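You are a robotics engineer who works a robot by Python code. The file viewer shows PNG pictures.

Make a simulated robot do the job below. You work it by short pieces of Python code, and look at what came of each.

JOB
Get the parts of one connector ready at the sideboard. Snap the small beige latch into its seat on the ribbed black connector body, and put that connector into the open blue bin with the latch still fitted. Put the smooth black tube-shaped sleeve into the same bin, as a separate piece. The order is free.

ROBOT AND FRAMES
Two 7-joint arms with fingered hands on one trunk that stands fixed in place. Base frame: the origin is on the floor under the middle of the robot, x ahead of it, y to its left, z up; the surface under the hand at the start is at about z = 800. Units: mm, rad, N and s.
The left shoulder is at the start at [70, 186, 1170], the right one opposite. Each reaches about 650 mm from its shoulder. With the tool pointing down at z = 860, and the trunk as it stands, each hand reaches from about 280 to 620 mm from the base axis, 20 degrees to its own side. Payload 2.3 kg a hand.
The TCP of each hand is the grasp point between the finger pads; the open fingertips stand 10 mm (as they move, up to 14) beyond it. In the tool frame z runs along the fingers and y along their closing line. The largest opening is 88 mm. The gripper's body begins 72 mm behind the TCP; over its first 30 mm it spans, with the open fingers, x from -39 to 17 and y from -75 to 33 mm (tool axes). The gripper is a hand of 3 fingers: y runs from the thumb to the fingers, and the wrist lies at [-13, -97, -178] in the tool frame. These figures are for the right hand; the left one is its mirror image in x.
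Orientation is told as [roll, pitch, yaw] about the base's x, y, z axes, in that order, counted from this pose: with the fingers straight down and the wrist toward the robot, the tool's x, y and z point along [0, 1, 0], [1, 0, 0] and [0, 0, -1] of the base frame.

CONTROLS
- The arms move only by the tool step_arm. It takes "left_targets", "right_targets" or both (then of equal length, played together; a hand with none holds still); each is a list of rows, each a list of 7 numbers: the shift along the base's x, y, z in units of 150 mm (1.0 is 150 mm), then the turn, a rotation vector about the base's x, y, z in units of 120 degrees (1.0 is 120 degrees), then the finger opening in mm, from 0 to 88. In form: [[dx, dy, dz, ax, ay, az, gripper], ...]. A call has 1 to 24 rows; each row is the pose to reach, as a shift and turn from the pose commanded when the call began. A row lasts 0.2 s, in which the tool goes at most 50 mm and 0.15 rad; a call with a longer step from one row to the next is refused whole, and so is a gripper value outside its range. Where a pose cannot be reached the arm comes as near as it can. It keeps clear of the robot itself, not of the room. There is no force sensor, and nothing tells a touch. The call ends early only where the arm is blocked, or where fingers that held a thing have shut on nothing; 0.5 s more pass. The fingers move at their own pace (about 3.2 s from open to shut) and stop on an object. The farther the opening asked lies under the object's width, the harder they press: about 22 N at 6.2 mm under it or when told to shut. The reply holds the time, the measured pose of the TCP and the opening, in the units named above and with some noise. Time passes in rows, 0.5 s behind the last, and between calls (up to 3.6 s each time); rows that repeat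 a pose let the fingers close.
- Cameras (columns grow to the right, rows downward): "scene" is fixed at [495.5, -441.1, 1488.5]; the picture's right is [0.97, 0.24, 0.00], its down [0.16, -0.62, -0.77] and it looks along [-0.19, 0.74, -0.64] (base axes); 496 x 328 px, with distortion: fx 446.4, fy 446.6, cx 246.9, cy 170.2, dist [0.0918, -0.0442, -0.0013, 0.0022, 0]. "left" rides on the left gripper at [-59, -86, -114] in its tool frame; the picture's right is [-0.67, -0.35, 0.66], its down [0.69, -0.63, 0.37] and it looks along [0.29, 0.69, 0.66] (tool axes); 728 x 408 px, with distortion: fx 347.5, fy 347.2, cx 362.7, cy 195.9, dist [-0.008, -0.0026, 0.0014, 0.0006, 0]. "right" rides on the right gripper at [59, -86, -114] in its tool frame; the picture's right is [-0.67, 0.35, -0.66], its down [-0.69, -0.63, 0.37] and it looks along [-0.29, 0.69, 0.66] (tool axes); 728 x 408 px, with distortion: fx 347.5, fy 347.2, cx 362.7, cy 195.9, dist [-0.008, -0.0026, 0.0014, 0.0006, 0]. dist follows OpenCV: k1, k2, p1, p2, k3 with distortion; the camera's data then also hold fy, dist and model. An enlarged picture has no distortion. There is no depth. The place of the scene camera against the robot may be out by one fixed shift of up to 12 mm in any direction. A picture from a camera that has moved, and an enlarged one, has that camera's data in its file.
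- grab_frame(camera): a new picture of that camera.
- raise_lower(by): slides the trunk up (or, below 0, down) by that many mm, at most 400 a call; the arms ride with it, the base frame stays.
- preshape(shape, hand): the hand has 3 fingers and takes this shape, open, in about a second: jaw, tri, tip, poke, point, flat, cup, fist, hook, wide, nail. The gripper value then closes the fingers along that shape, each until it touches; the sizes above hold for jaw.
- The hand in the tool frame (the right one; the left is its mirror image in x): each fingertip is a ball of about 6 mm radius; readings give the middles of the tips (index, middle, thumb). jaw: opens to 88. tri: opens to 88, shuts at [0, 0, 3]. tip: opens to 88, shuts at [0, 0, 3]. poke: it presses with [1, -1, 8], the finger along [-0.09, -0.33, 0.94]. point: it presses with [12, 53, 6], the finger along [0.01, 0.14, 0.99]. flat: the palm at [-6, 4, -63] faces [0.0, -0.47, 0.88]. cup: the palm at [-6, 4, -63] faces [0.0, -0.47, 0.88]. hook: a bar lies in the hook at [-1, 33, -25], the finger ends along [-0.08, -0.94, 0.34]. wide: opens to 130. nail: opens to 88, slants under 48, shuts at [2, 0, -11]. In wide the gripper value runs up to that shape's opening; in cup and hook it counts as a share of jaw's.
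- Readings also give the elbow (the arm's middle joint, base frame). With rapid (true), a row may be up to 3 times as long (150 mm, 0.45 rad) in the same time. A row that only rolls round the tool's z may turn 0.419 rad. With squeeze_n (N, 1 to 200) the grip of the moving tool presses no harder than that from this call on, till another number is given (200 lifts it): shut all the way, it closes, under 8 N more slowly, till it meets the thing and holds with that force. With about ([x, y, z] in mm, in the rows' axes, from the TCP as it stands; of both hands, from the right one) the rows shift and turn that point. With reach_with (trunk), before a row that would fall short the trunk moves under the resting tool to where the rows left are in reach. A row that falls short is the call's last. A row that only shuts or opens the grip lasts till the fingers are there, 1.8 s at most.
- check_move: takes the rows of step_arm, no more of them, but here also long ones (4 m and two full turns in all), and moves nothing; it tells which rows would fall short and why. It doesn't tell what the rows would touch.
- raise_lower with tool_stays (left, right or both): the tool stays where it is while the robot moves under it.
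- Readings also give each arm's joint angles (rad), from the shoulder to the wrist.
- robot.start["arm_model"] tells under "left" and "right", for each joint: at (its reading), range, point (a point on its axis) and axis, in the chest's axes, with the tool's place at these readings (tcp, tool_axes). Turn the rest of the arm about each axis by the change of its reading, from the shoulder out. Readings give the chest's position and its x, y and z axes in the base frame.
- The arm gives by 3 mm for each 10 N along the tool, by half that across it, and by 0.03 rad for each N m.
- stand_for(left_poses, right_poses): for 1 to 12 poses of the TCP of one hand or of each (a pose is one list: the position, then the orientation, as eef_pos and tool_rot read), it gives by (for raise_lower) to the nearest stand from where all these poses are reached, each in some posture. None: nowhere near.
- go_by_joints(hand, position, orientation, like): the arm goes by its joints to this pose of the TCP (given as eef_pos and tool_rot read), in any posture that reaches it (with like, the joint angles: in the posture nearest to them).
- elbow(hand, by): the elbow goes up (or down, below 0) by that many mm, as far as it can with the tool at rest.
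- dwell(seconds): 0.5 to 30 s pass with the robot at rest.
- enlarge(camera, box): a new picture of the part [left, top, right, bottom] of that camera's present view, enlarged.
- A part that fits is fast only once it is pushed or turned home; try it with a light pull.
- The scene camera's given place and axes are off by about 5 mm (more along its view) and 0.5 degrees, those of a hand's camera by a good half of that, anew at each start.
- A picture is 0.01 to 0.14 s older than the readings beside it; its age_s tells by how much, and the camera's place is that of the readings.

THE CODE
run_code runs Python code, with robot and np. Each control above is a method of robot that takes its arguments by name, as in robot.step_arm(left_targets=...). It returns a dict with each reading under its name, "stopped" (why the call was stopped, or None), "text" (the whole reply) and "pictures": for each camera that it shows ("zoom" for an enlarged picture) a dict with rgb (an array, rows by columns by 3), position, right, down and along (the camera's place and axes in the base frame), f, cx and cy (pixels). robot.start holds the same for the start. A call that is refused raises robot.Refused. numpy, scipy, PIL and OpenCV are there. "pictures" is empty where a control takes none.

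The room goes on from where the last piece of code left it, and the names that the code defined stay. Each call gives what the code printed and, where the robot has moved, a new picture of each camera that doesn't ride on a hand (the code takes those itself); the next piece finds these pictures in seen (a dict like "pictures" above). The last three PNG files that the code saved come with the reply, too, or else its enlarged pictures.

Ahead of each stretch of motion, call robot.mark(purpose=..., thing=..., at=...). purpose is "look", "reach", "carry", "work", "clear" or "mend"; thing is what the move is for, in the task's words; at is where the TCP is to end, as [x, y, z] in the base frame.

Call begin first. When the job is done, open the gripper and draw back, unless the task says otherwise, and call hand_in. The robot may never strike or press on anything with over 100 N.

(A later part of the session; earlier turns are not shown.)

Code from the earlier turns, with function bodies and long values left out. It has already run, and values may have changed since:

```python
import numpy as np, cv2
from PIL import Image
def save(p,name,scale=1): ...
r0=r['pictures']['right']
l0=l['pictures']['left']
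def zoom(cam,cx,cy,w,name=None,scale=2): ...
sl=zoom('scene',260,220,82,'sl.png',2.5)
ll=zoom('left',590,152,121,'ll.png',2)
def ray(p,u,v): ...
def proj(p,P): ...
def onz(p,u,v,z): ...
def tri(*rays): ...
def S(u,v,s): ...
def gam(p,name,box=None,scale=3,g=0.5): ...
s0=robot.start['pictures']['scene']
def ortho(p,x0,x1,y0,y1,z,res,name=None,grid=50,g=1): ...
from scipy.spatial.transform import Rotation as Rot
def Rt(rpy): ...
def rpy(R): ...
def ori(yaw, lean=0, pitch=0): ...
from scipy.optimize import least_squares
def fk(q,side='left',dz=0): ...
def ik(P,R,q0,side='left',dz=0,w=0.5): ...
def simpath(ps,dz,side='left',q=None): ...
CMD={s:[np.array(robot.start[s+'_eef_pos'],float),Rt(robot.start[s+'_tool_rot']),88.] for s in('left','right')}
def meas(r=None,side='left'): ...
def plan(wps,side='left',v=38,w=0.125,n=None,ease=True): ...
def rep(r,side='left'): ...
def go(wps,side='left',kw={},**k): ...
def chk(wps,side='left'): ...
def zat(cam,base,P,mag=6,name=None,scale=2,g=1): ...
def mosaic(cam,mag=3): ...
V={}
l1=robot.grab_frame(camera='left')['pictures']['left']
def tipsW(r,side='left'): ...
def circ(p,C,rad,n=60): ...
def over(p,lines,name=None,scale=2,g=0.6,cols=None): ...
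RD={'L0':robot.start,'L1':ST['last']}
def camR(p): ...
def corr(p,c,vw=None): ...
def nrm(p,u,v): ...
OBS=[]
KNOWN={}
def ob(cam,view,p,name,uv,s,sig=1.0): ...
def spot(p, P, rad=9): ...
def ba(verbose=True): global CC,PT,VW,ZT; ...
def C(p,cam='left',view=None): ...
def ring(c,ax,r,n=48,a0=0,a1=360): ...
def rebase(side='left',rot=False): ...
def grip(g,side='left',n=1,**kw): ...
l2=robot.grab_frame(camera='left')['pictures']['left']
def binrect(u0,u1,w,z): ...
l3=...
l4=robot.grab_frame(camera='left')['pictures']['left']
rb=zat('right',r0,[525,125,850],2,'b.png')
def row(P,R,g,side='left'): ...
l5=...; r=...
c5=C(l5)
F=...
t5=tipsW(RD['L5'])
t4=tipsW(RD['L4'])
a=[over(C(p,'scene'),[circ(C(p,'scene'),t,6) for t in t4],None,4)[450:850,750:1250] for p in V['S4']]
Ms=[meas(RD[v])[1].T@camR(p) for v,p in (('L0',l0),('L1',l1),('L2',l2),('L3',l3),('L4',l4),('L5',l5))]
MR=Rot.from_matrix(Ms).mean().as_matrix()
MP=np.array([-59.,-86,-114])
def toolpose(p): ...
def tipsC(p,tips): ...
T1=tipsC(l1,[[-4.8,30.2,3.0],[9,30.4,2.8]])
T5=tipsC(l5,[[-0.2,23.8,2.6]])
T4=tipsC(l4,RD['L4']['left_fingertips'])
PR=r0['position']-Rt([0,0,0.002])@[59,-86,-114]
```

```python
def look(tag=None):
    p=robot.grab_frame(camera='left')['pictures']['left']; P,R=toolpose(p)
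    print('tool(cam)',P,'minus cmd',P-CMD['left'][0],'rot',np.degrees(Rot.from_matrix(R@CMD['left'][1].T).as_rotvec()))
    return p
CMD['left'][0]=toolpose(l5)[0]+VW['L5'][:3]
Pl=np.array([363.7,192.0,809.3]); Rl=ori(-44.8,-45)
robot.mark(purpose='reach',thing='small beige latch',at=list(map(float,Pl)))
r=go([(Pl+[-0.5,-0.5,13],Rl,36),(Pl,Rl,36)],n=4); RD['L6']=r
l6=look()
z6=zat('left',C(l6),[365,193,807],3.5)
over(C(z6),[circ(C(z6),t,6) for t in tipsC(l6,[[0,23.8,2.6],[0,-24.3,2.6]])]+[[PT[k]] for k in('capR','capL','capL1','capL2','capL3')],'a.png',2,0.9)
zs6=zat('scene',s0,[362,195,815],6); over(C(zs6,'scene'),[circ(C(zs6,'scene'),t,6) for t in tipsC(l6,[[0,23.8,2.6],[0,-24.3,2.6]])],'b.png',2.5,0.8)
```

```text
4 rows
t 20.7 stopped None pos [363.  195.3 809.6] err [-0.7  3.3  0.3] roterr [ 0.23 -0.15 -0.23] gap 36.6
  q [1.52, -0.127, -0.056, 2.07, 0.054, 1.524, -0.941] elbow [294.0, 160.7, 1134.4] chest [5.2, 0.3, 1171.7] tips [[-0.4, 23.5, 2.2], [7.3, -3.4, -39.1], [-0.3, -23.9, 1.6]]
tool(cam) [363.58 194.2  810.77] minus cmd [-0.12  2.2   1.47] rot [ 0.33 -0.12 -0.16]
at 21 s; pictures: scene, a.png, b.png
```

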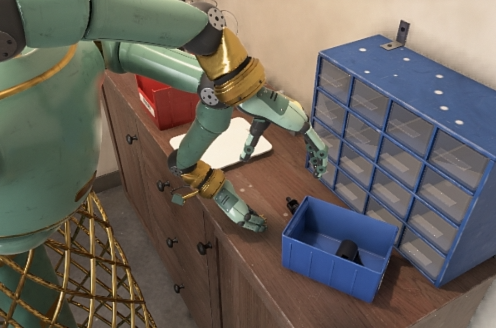

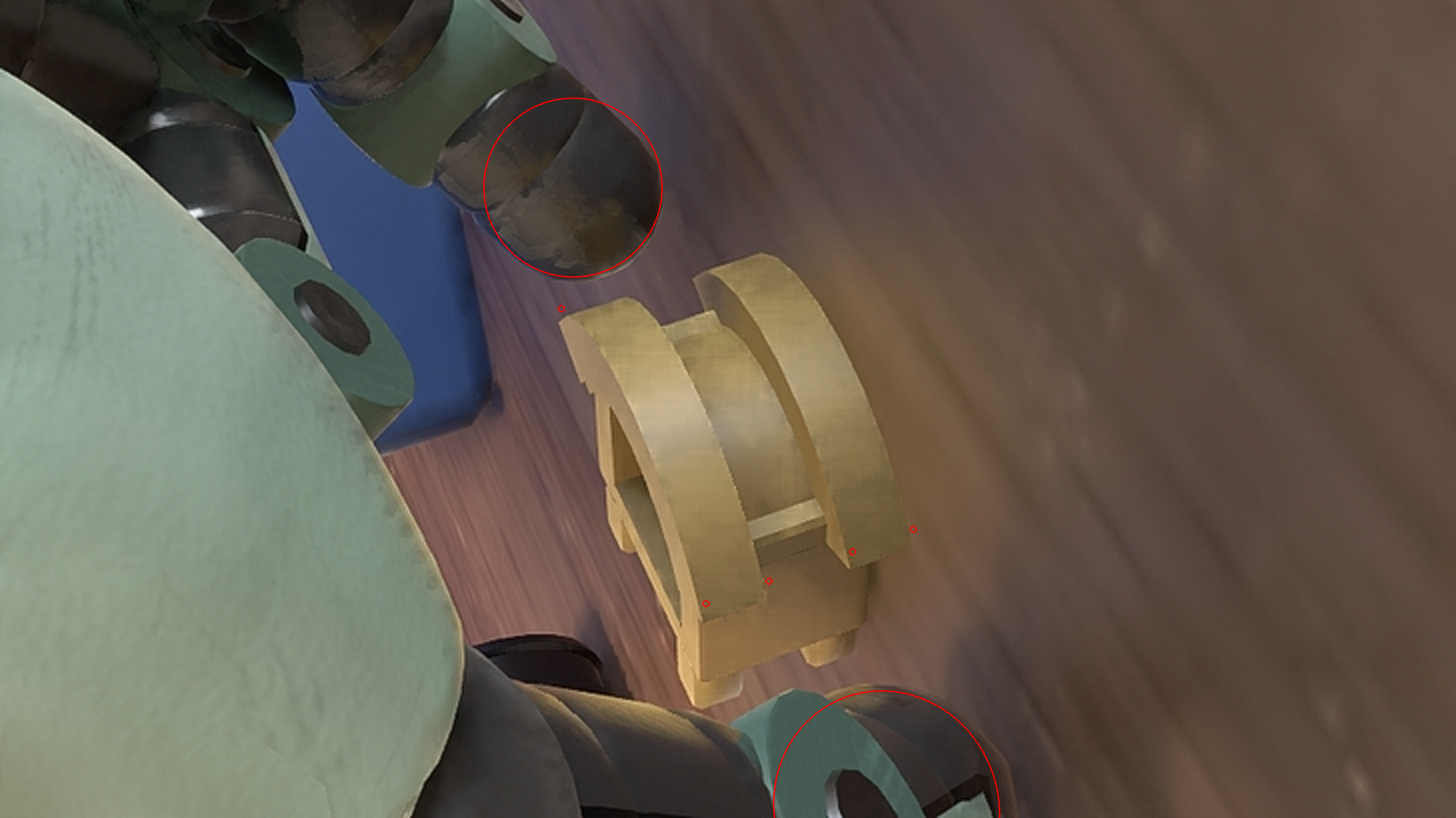

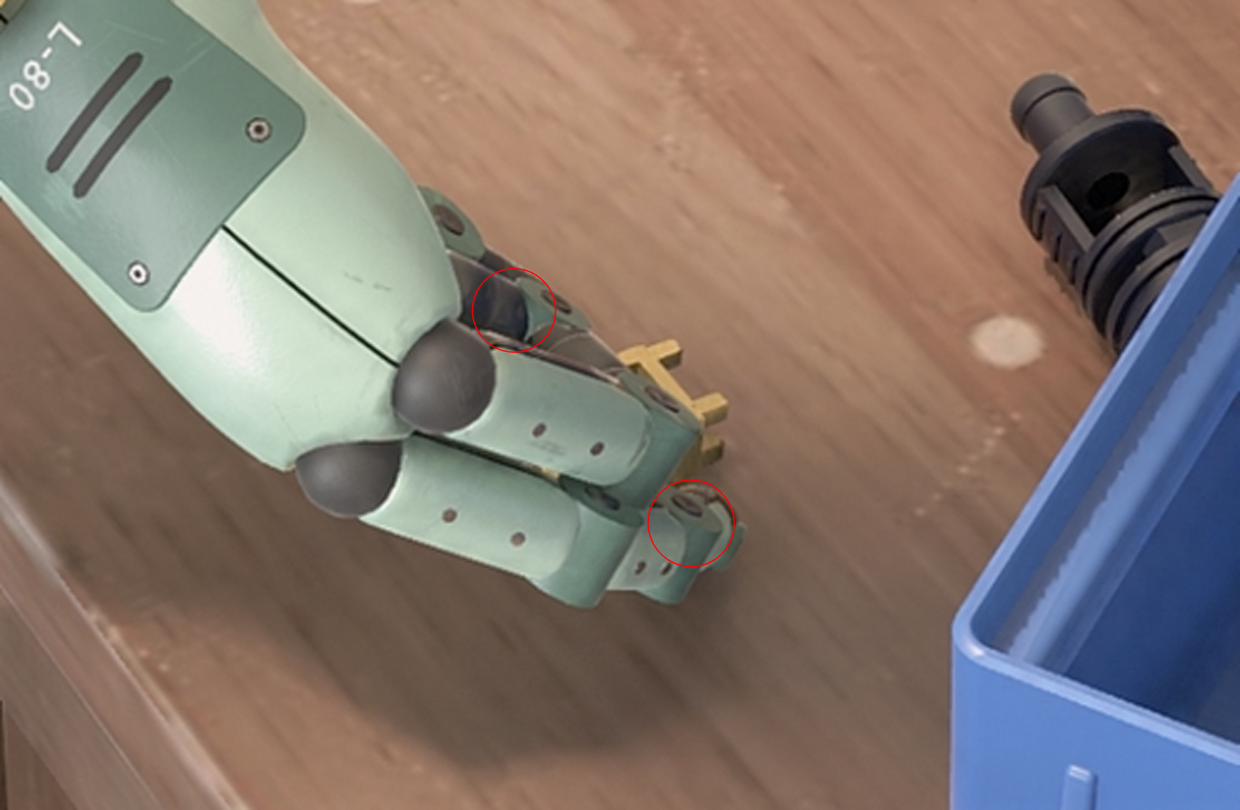

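```python
z6b=zat('left',C(l6),[365,194,807],6); gam(z6b,'a.png',None,2,1)
for k,uv in {'capR':(558,320),'capL':(703,621),'capL1':(767,598),'capL2':(850,568),'capL3':(911,546),'winR':(615,487)}.items(): ob('left','L6',z6,k,uv,2,0.8)
ba(False)
def truetool(p,v):
    q=corr(p,np.zeros(6),VW.get(v)); return toolpose(q)
P6,R6=truetool(l6,'L6'); print(P6)
Lc=(PT['capR']+PT['capL3'])/2
print('latch tips centre',Lc,'in tool',R6.T@(Lc-P6),'ball centre',P6+R6@[0,-0.2,2.8])
```

```text
scene [  8.19   2.63 -10.3 ] [ 0.04 -0.23 -0.45] sd [1.41 1.51 2.05] [0.1  0.09 0.16]
left [-1.62 -0.78  6.59] [-0.31 -0.16 -0.03] sd [0.52 0.62 0.73] [0.13 0.08 0.11]
right [ 1.1  -1.71  0.  ] [0.17 0.06 0.05] sd [2.17 1.83 2.85] [0.27 0.26 0.27]
L0 [-0.03 -0.04  0.19] [-0.01 -0.01 -0.05]
L1 [-0.17  0.11 -0.18] [-0.02 -0.01  0.04]
L2 [ 0.26 -0.41  0.09] [-0.   -0.    0.01]
L5 [-0.2   0.7   0.13] [ 0.03 -0.01  0.07]
L6 [ 0.13 -0.29 -0.19] [-0.02  0.02 -0.04]
R0 [0.02 0.01 0.02] [ 0.   -0.01  0.  ]
table 800.6185186868902 0.45080128996255914 cost 31.05336690722161
[363.71 193.8  810.51]
latch tips centre [364.73 193.4  807.2 ] in tool [-2.05  1.01  2.64] ball centre [364.97 195.36 808.55]
at 21 s; pictures: a.png
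```

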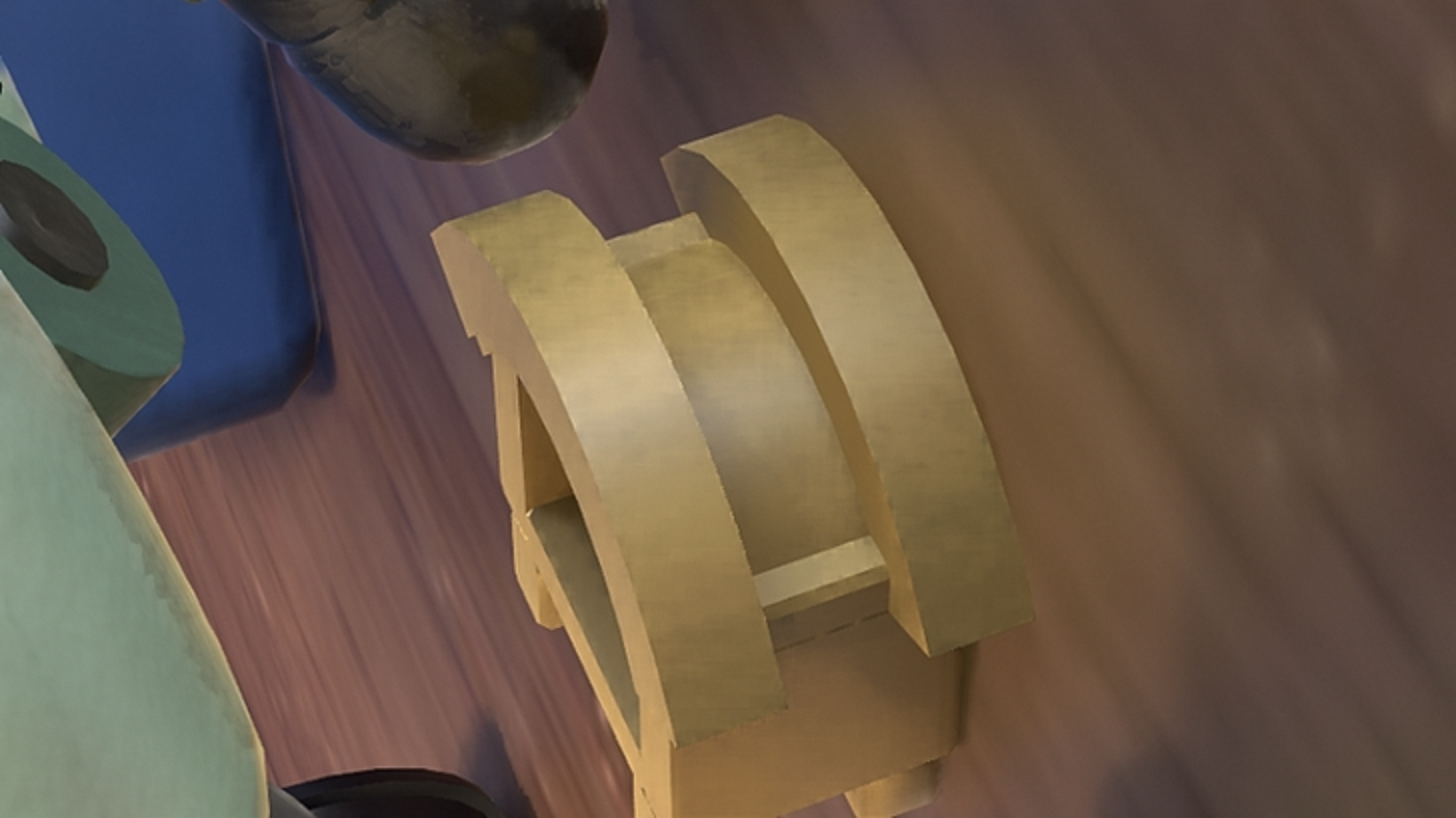

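```python
def nudge(d,g=None,rv=(0,0,0),n=1,**kw):
    P,R,g0=CMD['left']; g=g0 if g is None else g
    d=np.array(d,float); rv=np.radians(rv)
    rows=[[*map(float,d*(i+1)/n/150),*map(float,rv*(i+1)/n/np.radians(120)),float(g)] for i in range(n)]
    r=robot.step_arm(left_targets=rows,**kw); CMD['left']=[P+d,Rot.from_rotvec(rv).as_matrix()@R,g]; rep(r)
    if r['stopped']: print(r['text'])
    return r
r=nudge([0,-1.7,-1.2],28,squeeze_n=8); RD['L7']=r
l7=look()
z7=zat('left',C(l7),[364,195,807],3)
over(C(z7),[circ(C(z7),t,6) for t in tipsC(l7,[[0,19.8,2.8],[0,-20.3,2.8]])]+[[PT[k]] for k in('capR','capL','capL1','capL2','capL3')],'a.png',2,0.9)
```

```text
t 21.3 stopped None pos [363.4 193.2 808.3] err [-0.3  2.9  0.2] roterr [ 0.27 -0.27 -0.35] gap 29.5
  q [1.518, -0.131, -0.052, 2.061, 0.059, 1.518, -0.942] elbow [294.7, 158.7, 1136.1] chest [6.0, 1.4, 1171.3] tips [[-1.3, 18.4, 2.9], [6.3, -3.8, -41.0], [0.1, -18.4, 2.0]]
tool(cam) [364.47 192.88 809.75] minus cmd [0.77 2.58 1.65] rot [ 0.3  -0.08 -0.21]
at 21 s; pictures: scene, a.png
```

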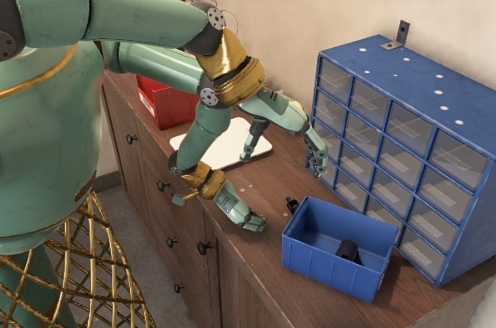

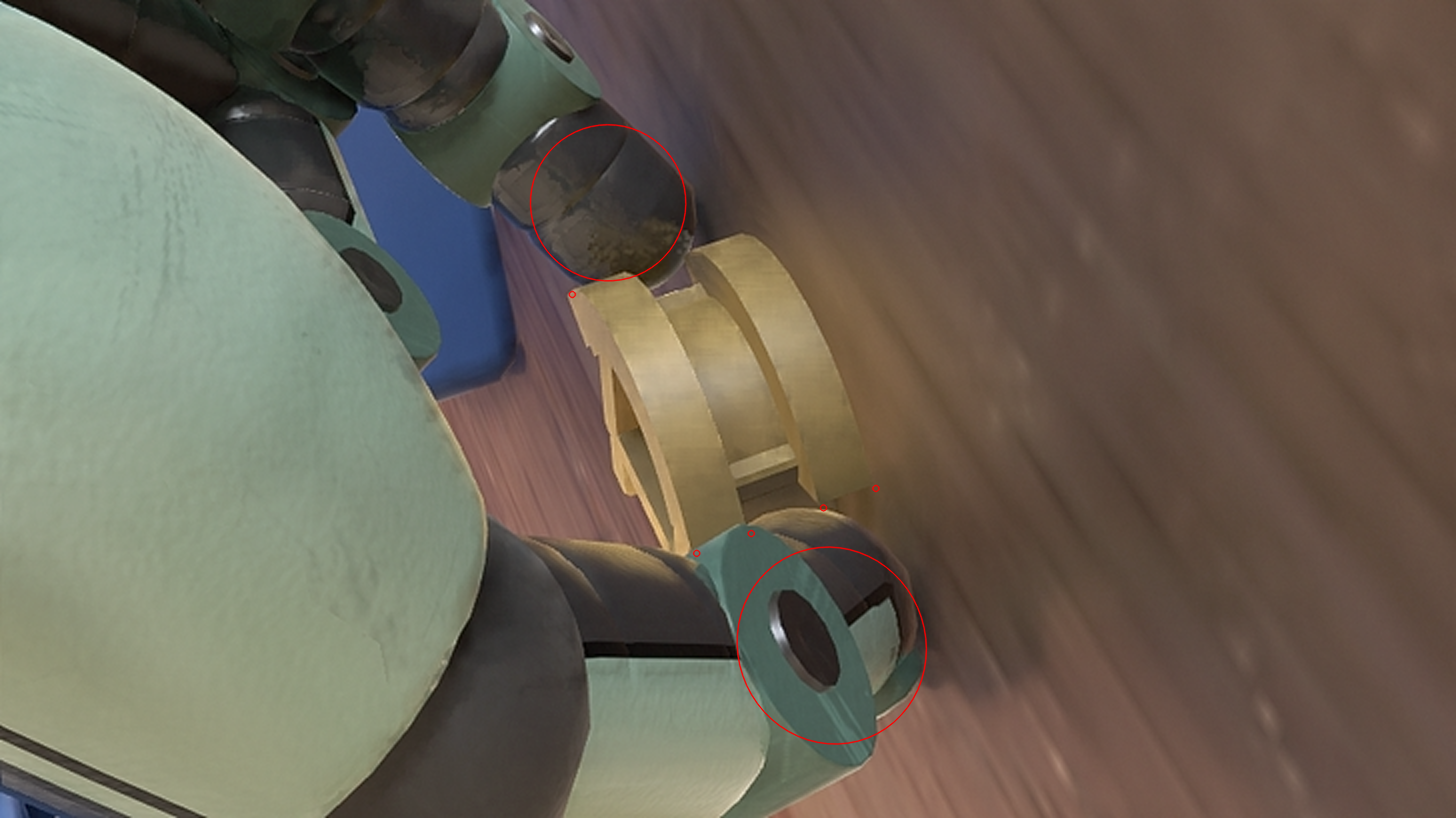

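```python
lx=PT['capR']-PT['capL']; lx/=np.linalg.norm(lx); ly=PT['capL']-PT['capL3']; ly-=lx*(lx@ly); ly/=np.linalg.norm(ly); ly=-ly; lz=np.cross(lx,ly)
RL0=np.array([lx,ly,lz]).T; print(RL0.T, Lc)
toL=lambda X: RL0.T@(X-Lc)
for k in ('capR','capL','capL1','capL2','capL3','winL','winR'): print(k,toL(PT[k]))
q5=C(V['L5'][0],'left','L5'); q2=C(V['L2'][3],'left','L2'); q1=C(V['L1'][3],'left','L1'); q0=C(ll,'left','L0'); qs=C(sl,'scene')
def latch_lines(hw=8.35,ht=5.9,zb=12.6,zl=17.3):
    L=[]; Rr=13.85; zc=7.5; a=np.linspace(-1,1,15)*np.arcsin(11.63/Rr)
    for y in (-6.5,-2.6,2.6,6.5):
        L.append(np.vstack([[-7.6,y,2.6],np.c_[Rr*np.sin(a),0*a+y,zc-Rr*np.cos(a)],[7.6,y,2.6]]))
    for s in(-1,1):
        L+= [np.array([[s*11.63,-6.5,0],[s*11.63,-2.6,0]]),np.array([[s*11.63,6.5,0],[s*11.63,2.6,0]])]
        L.append(np.array([[-hw,s*ht,2.2],[-hw,s*ht,zb],[hw,s*ht,zb],[hw,s*ht,2.2]]))
        L.append(np.array([[s*hw,-ht,zb],[s*hw,ht,zb]]))
        L.append(np.array([[-5.55,s*ht,1],[-5.55,s*ht,10],[5.55,s*ht,10],[5.55,s*ht,1]]))
        for t in(-1,1):
            x0,x1,y0,y1=s*4.5,s*7.7,t*2.8,t*ht
            L.append(np.array([[x0,y0,zl],[x1,y0,zl],[x1,y1,zl],[x0,y1,zl],[x0,y0,zl]]))
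            L.append(np.array([[x1,y1,zb],[x1,y1,zl]]));L.append(np.array([[x0,y1,zb],[x0,y1,zl]]))
    return L
LM=latch_lines()
def place(M,P,R): return [np.asarray(l)@R.T+P for l in M]
W=place(LM,Lc,RL0)
a=over(q2,W,None,4,1)[250:1300,950:1950]; b=over(q0,W,None,5,1)[550:1600,2500:3500]
Image.fromarray(np.hstack([a,b])).save('a.png')
over(q5,W,'b.png',2,1)
l7=look()
z7=zat('left',C(l7),[364,195,807],4)
over(C(z7),[circ(C(z7),t,6) for t in tipsC(l7,[[0,18.6,2.8],[0,-18.8,2.8]])],'c.png',2,0.9)
```

```text
[[ 0.71 -0.7   0.  ]
 [-0.04 -0.05 -1.  ]
 [ 0.7   0.71 -0.06]] [364.73 193.4  807.2 ]
capR [11.68 -6.51 -0.  ]
capL [-11.6   -6.51   0.  ]
capL1 [-11.62  -2.59   0.  ]
capL2 [-11.66   2.64   0.04]
capL3 [-11.68   6.51   0.  ]
winL [-5.58 -5.55  9.93]
winR [ 5.5  -5.52 10.05]
tool(cam) [364.47 192.88 809.75] minus cmd [0.77 2.58 1.65] rot [ 0.3  -0.08 -0.21]
at 21 s; pictures: a.png, b.png, c.png
```

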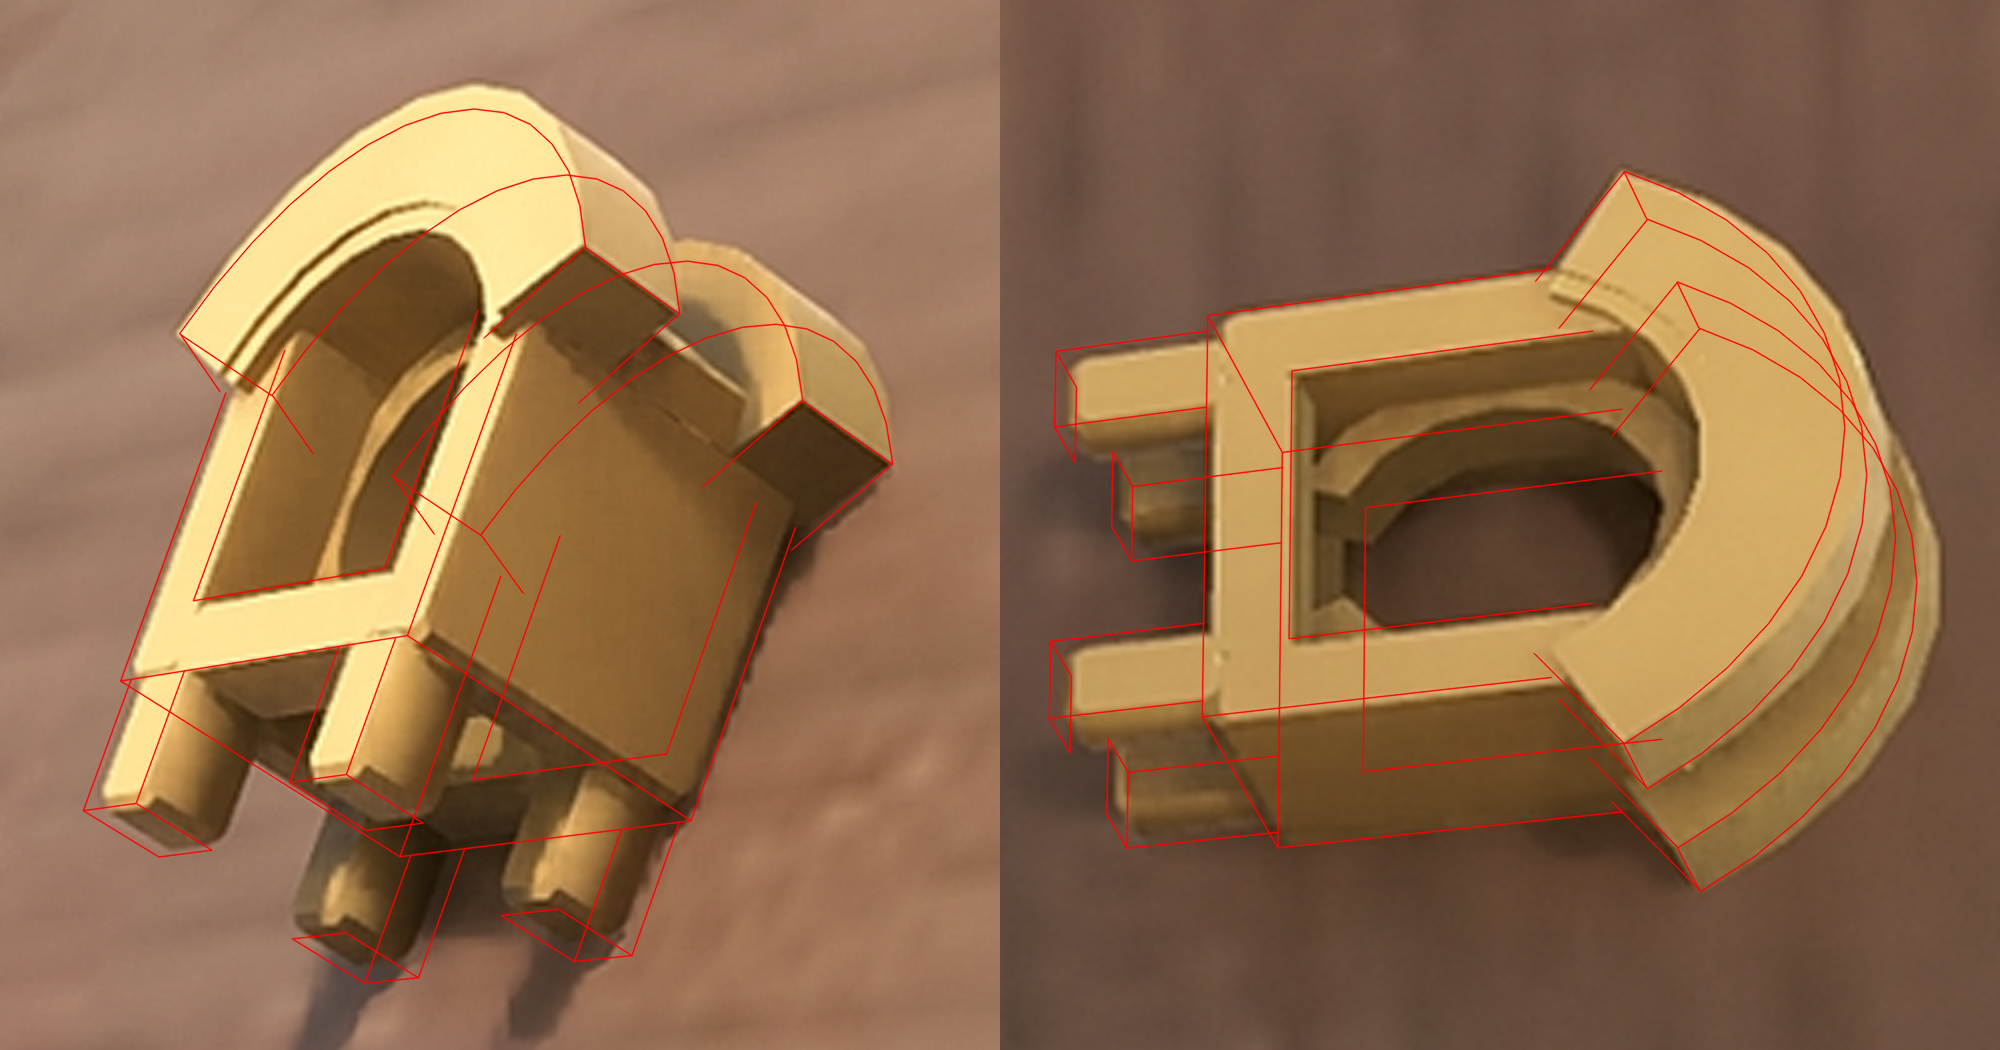

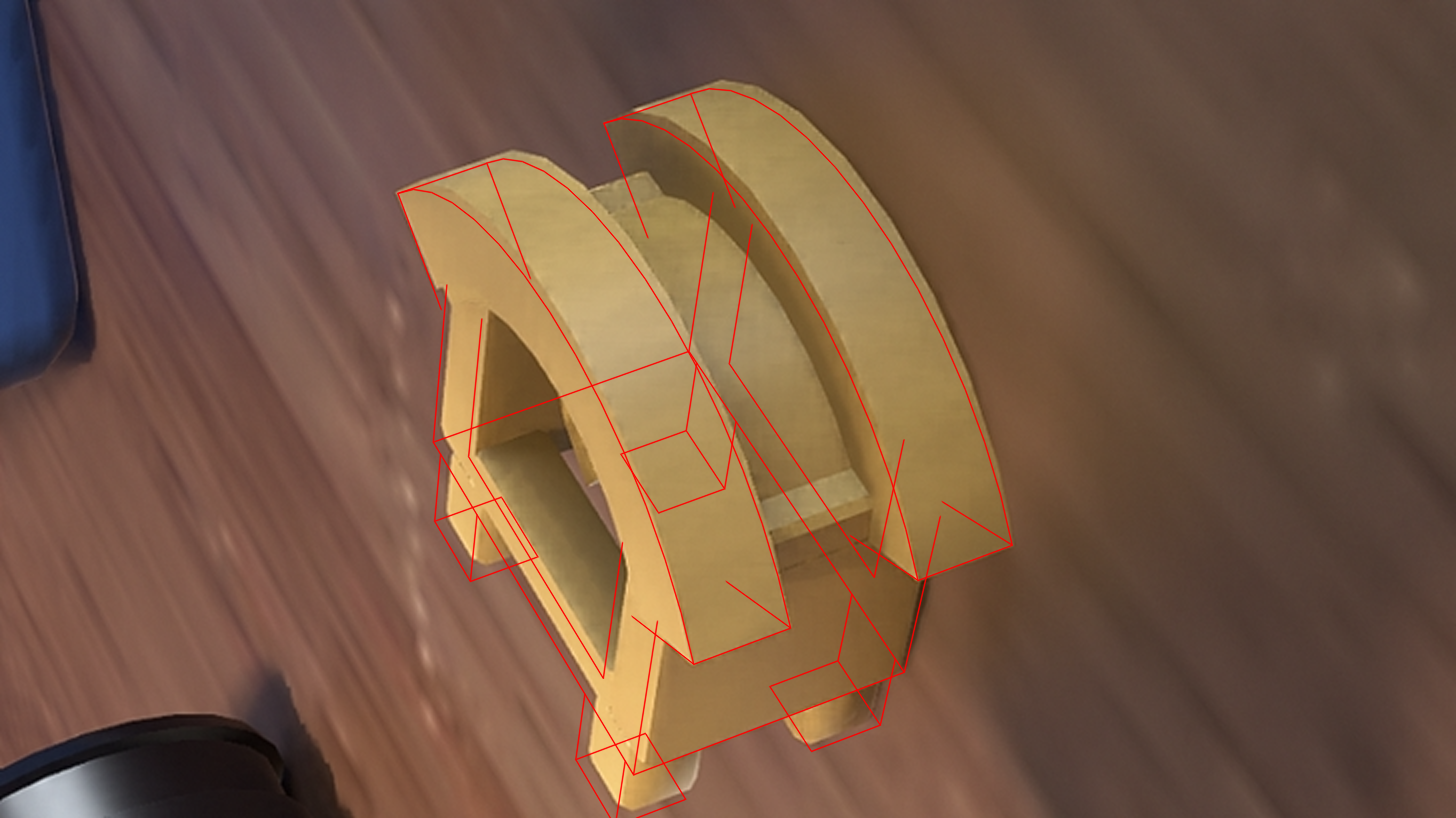

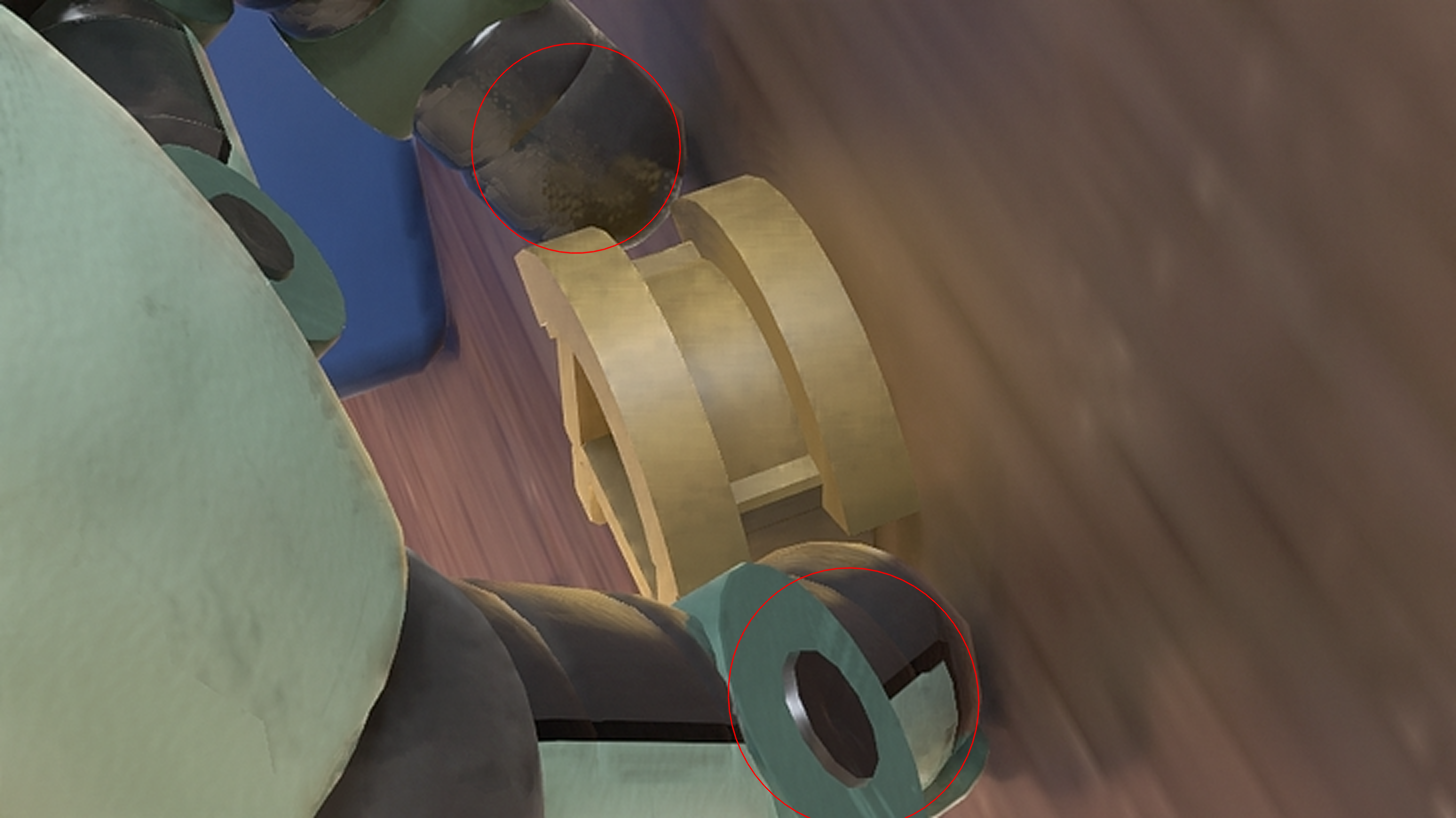

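```python
def latch_lines(hw=8.3,ht=5.55,zb=12.4,zl=17.0):
    L=[]; Rr=12.9; zc=np.sqrt(Rr**2-11.64**2); a=np.linspace(-1,1,15)*np.arcsin(11.64/Rr)
    for y in (-6.5,-2.6,2.6,6.5):
        L.append(np.vstack([[-8.3,y,1.9],np.c_[Rr*np.sin(a),0*a+y,zc-Rr*np.cos(a)],[8.3,y,1.9]]))
    for s in(-1,1):
        L+= [np.array([[s*11.64,-6.5,0],[s*11.64,-2.6,0]]),np.array([[s*11.64,6.5,0],[s*11.64,2.6,0]])]
        L.append(np.array([[-hw,s*ht,1.9],[-hw,s*ht,zb],[hw,s*ht,zb],[hw,s*ht,1.9]]))
        L.append(np.array([[s*hw,-ht,zb],[s*hw,ht,zb]]))
        L.append(np.array([[-5.55,s*ht,1],[-5.55,s*ht,10],[5.55,s*ht,10],[5.55,s*ht,1]]))
        for t in(-1,1):
            x0,x1,y0,y1=s*4.8,s*7.4,t*2.8,t*ht
            L.append(np.array([[x0,y1,zb],[x0,y1,zl],[x1,y1,zl],[x1,y1,zb]]))
    return L
LM=latch_lines()
LP={'capR':(11.64,-6.5,0),'capR1':(11.64,-2.6,0),'capR2':(11.64,2.6,0),'capR3':(11.64,6.5,0),'capL':(-11.64,-6.5,0),'capL1':(-11.64,-2.6,0),'capL2':(-11.64,2.6,0),'capL3':(-11.64,6.5,0),'winR':(5.55,-5.55,10),'winL':(-5.55,-5.55,10),'winR3':(5.55,5.55,10),'winL3':(-5.55,5.55,10)}
def fitpose(obs,P0,R0_,sp=5,sr=0.2,MP_=LP):
    def f(x):
        R=Rot.from_rotvec(x[3:]).as_matrix()@R0_; P=P0+x[:3]; e=[]
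        for p,s,d in obs:
            for k,uv in d.items(): e+=list((proj(p,P+R@np.array(MP_[k] if isinstance(k,str) else k,float))[0]-S(*uv,s))/0.7)
        return np.r_[e,x[:3]/sp,x[3:]/sr]
    s=least_squares(f,np.zeros(6),x_scale=[1,1,1,.05,.05,.05]); sd=np.sqrt(np.diag(np.linalg.inv(s.jac.T@s.jac)))
    print('fit res',(s.fun[:-6]*0.7).round(1),'shift',s.x[:3],np.degrees(s.x[3:]),'sd',sd[:3],np.degrees(sd[3:]))
    return P0+s.x[:3],Rot.from_rotvec(s.x[3:]).as_matrix()@R0_
Pq,Rq=fitpose([(C(z7),2,{'capR':(515,256),'capL2':(848,533),'capL3':(919,509),'winR':(582,447),'capR2':(673,206)})],Lc,RL0,0.5,0.003)
P7,R7=toolpose(l7)
for t in ([0,18.6,2.8],[0,-18.6,2.8],[0,0,2.8]): print(Rq.T@(P7+R7@t-Pq))
print(R7.T@(Pq-P7))
```

```text
fit res [ 1.   0.2  0.8  1.7  0.4  0.7 -0.2 -2.7 -2.  -0.3] shift [ 0.65 -0.01  0.03] [-0.07  0.01  0.46] sd [0.33 0.08 0.1 ] [0.14 0.15 0.15]
[18.32 -0.44  0.75]
[-18.87  -0.77   1.14]
[-0.27 -0.61  0.94]
[-1.08  0.29  2.49]
at 21 s; pictures: none, as the robot has not moved
```

```python
r=grip(0,squeeze_n=7); RD['L8']=r
l8=look()
z8=zat('left',C(l8),[364,195,807],4)
over(C(z8),place(LM,Pq,Rq),'a.png',2,0.9); gam(z8,'b.png',None,2,0.9)
```

```text
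t 22.1 stopped None pos [363.5 193.  808.2] err [-0.2  2.7  0.1] roterr [ 0.27 -0.27 -0.35] gap 24.8
  q [1.517, -0.129, -0.052, 2.061, 0.059, 1.518, -0.942] elbow [293.9, 156.1, 1135.5] chest [6.2, 1.3, 1171.2] tips [[-0.6, 15.8, 3.3], [7.4, -2.4, -45.5], [0.4, -16.0, 2.1]]
tool(cam) [364.47 192.87 809.75] minus cmd [0.77 2.57 1.65] rot [ 0.27 -0.09 -0.2 ]
at 22 s; pictures: scene, a.png, b.png
```

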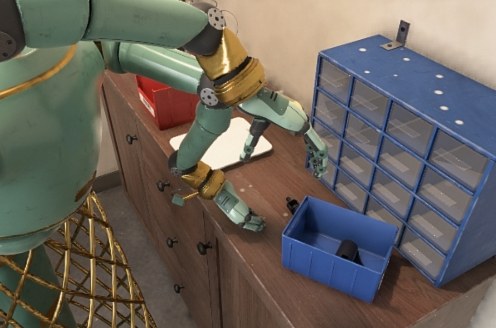

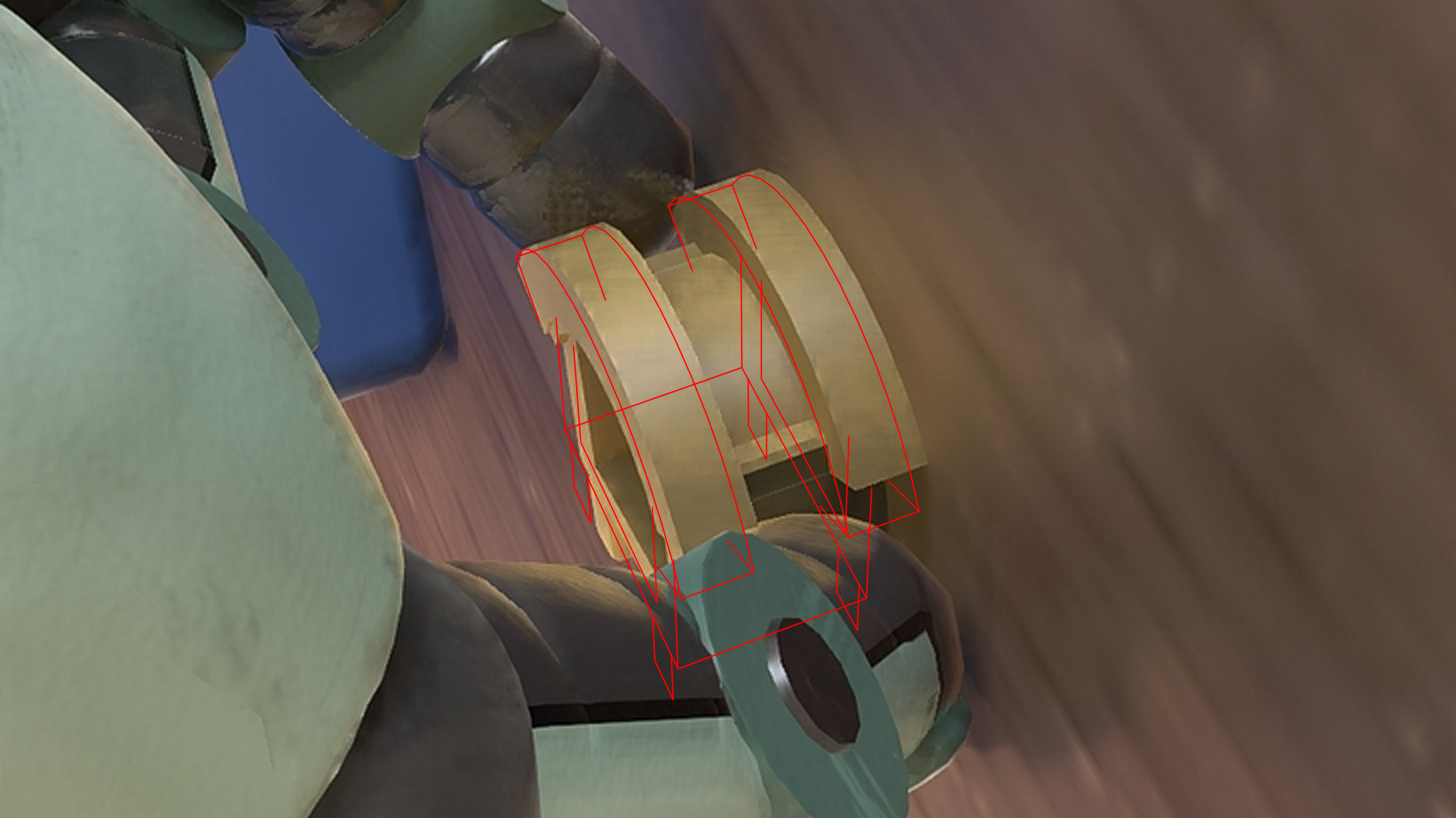

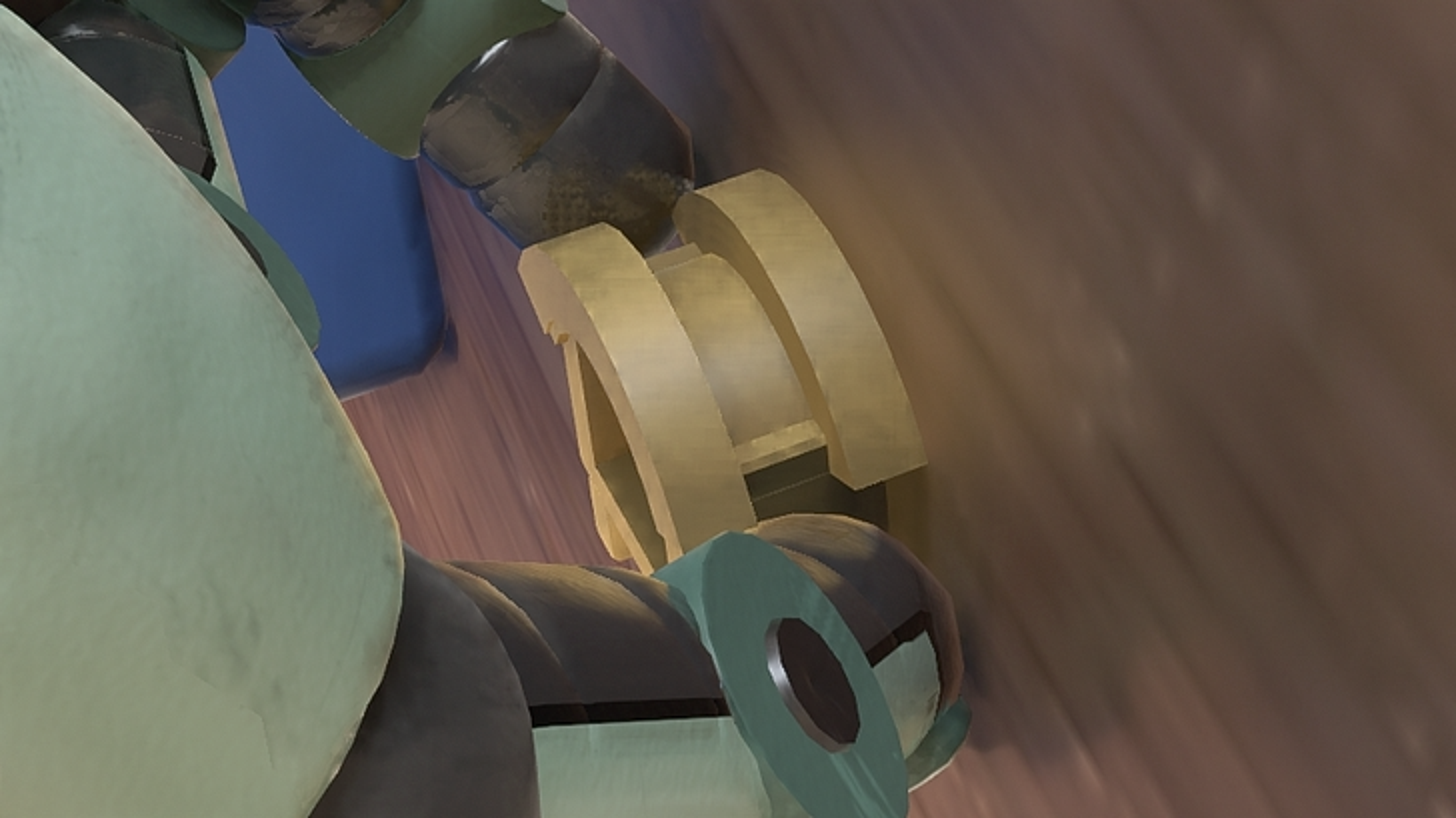

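```python
l8b=look()
z8b=zat('left',C(l8b),[364,195,807],4)
print('change',np.abs(z8b['rgb'].astype(float)-z8['rgb']).mean())
Pq8,Rq8=fitpose([(C(z8),2,{'capR':(519,266),'capL2':(857,490),'capL3':(928,464),'winR':(597,469),'capR2':(673,217)})],Pq,Rq,2,0.2)
z8c=zat('left',C(l8b),[364,195,807],6)
over(C(z8c),place(LM,Pq8,Rq8),'a.png',2,0.9); gam(z8b,'b.png',None,2,0.9)
zs8=zat('scene',s0,[362,195,815],6); Image.fromarray(over(C(zs8,'scene'),place(LM,Pq8,Rq8),None,6,0.8)[650:1400,1200:2000]).save('c.png')
P8,R8=toolpose(l8)
for t in ([-0.3,16,3],[0.2,-16,2.3]): print(Rq8.T@(P8+R8@t-Pq8))
```

```text
tool(cam) [364.47 192.87 809.75] minus cmd [0.77 2.57 1.65] rot [ 0.27 -0.09 -0.2 ]
change 2.5013478778759954
fit res [ 0.3  1.  -0.4  0.   0.4 -0.1 -0.5 -0.7  0.2 -0.1] shift [-3.46 -1.47  0.52] [ 0.64  0.23 11.88] sd [0.76 0.17 0.24] [0.39 0.4  0.35]
[17.68  0.25  0.59]
[-13.6   -0.91   7.33]
at 22 s; pictures: a.png, b.png, c.png
```

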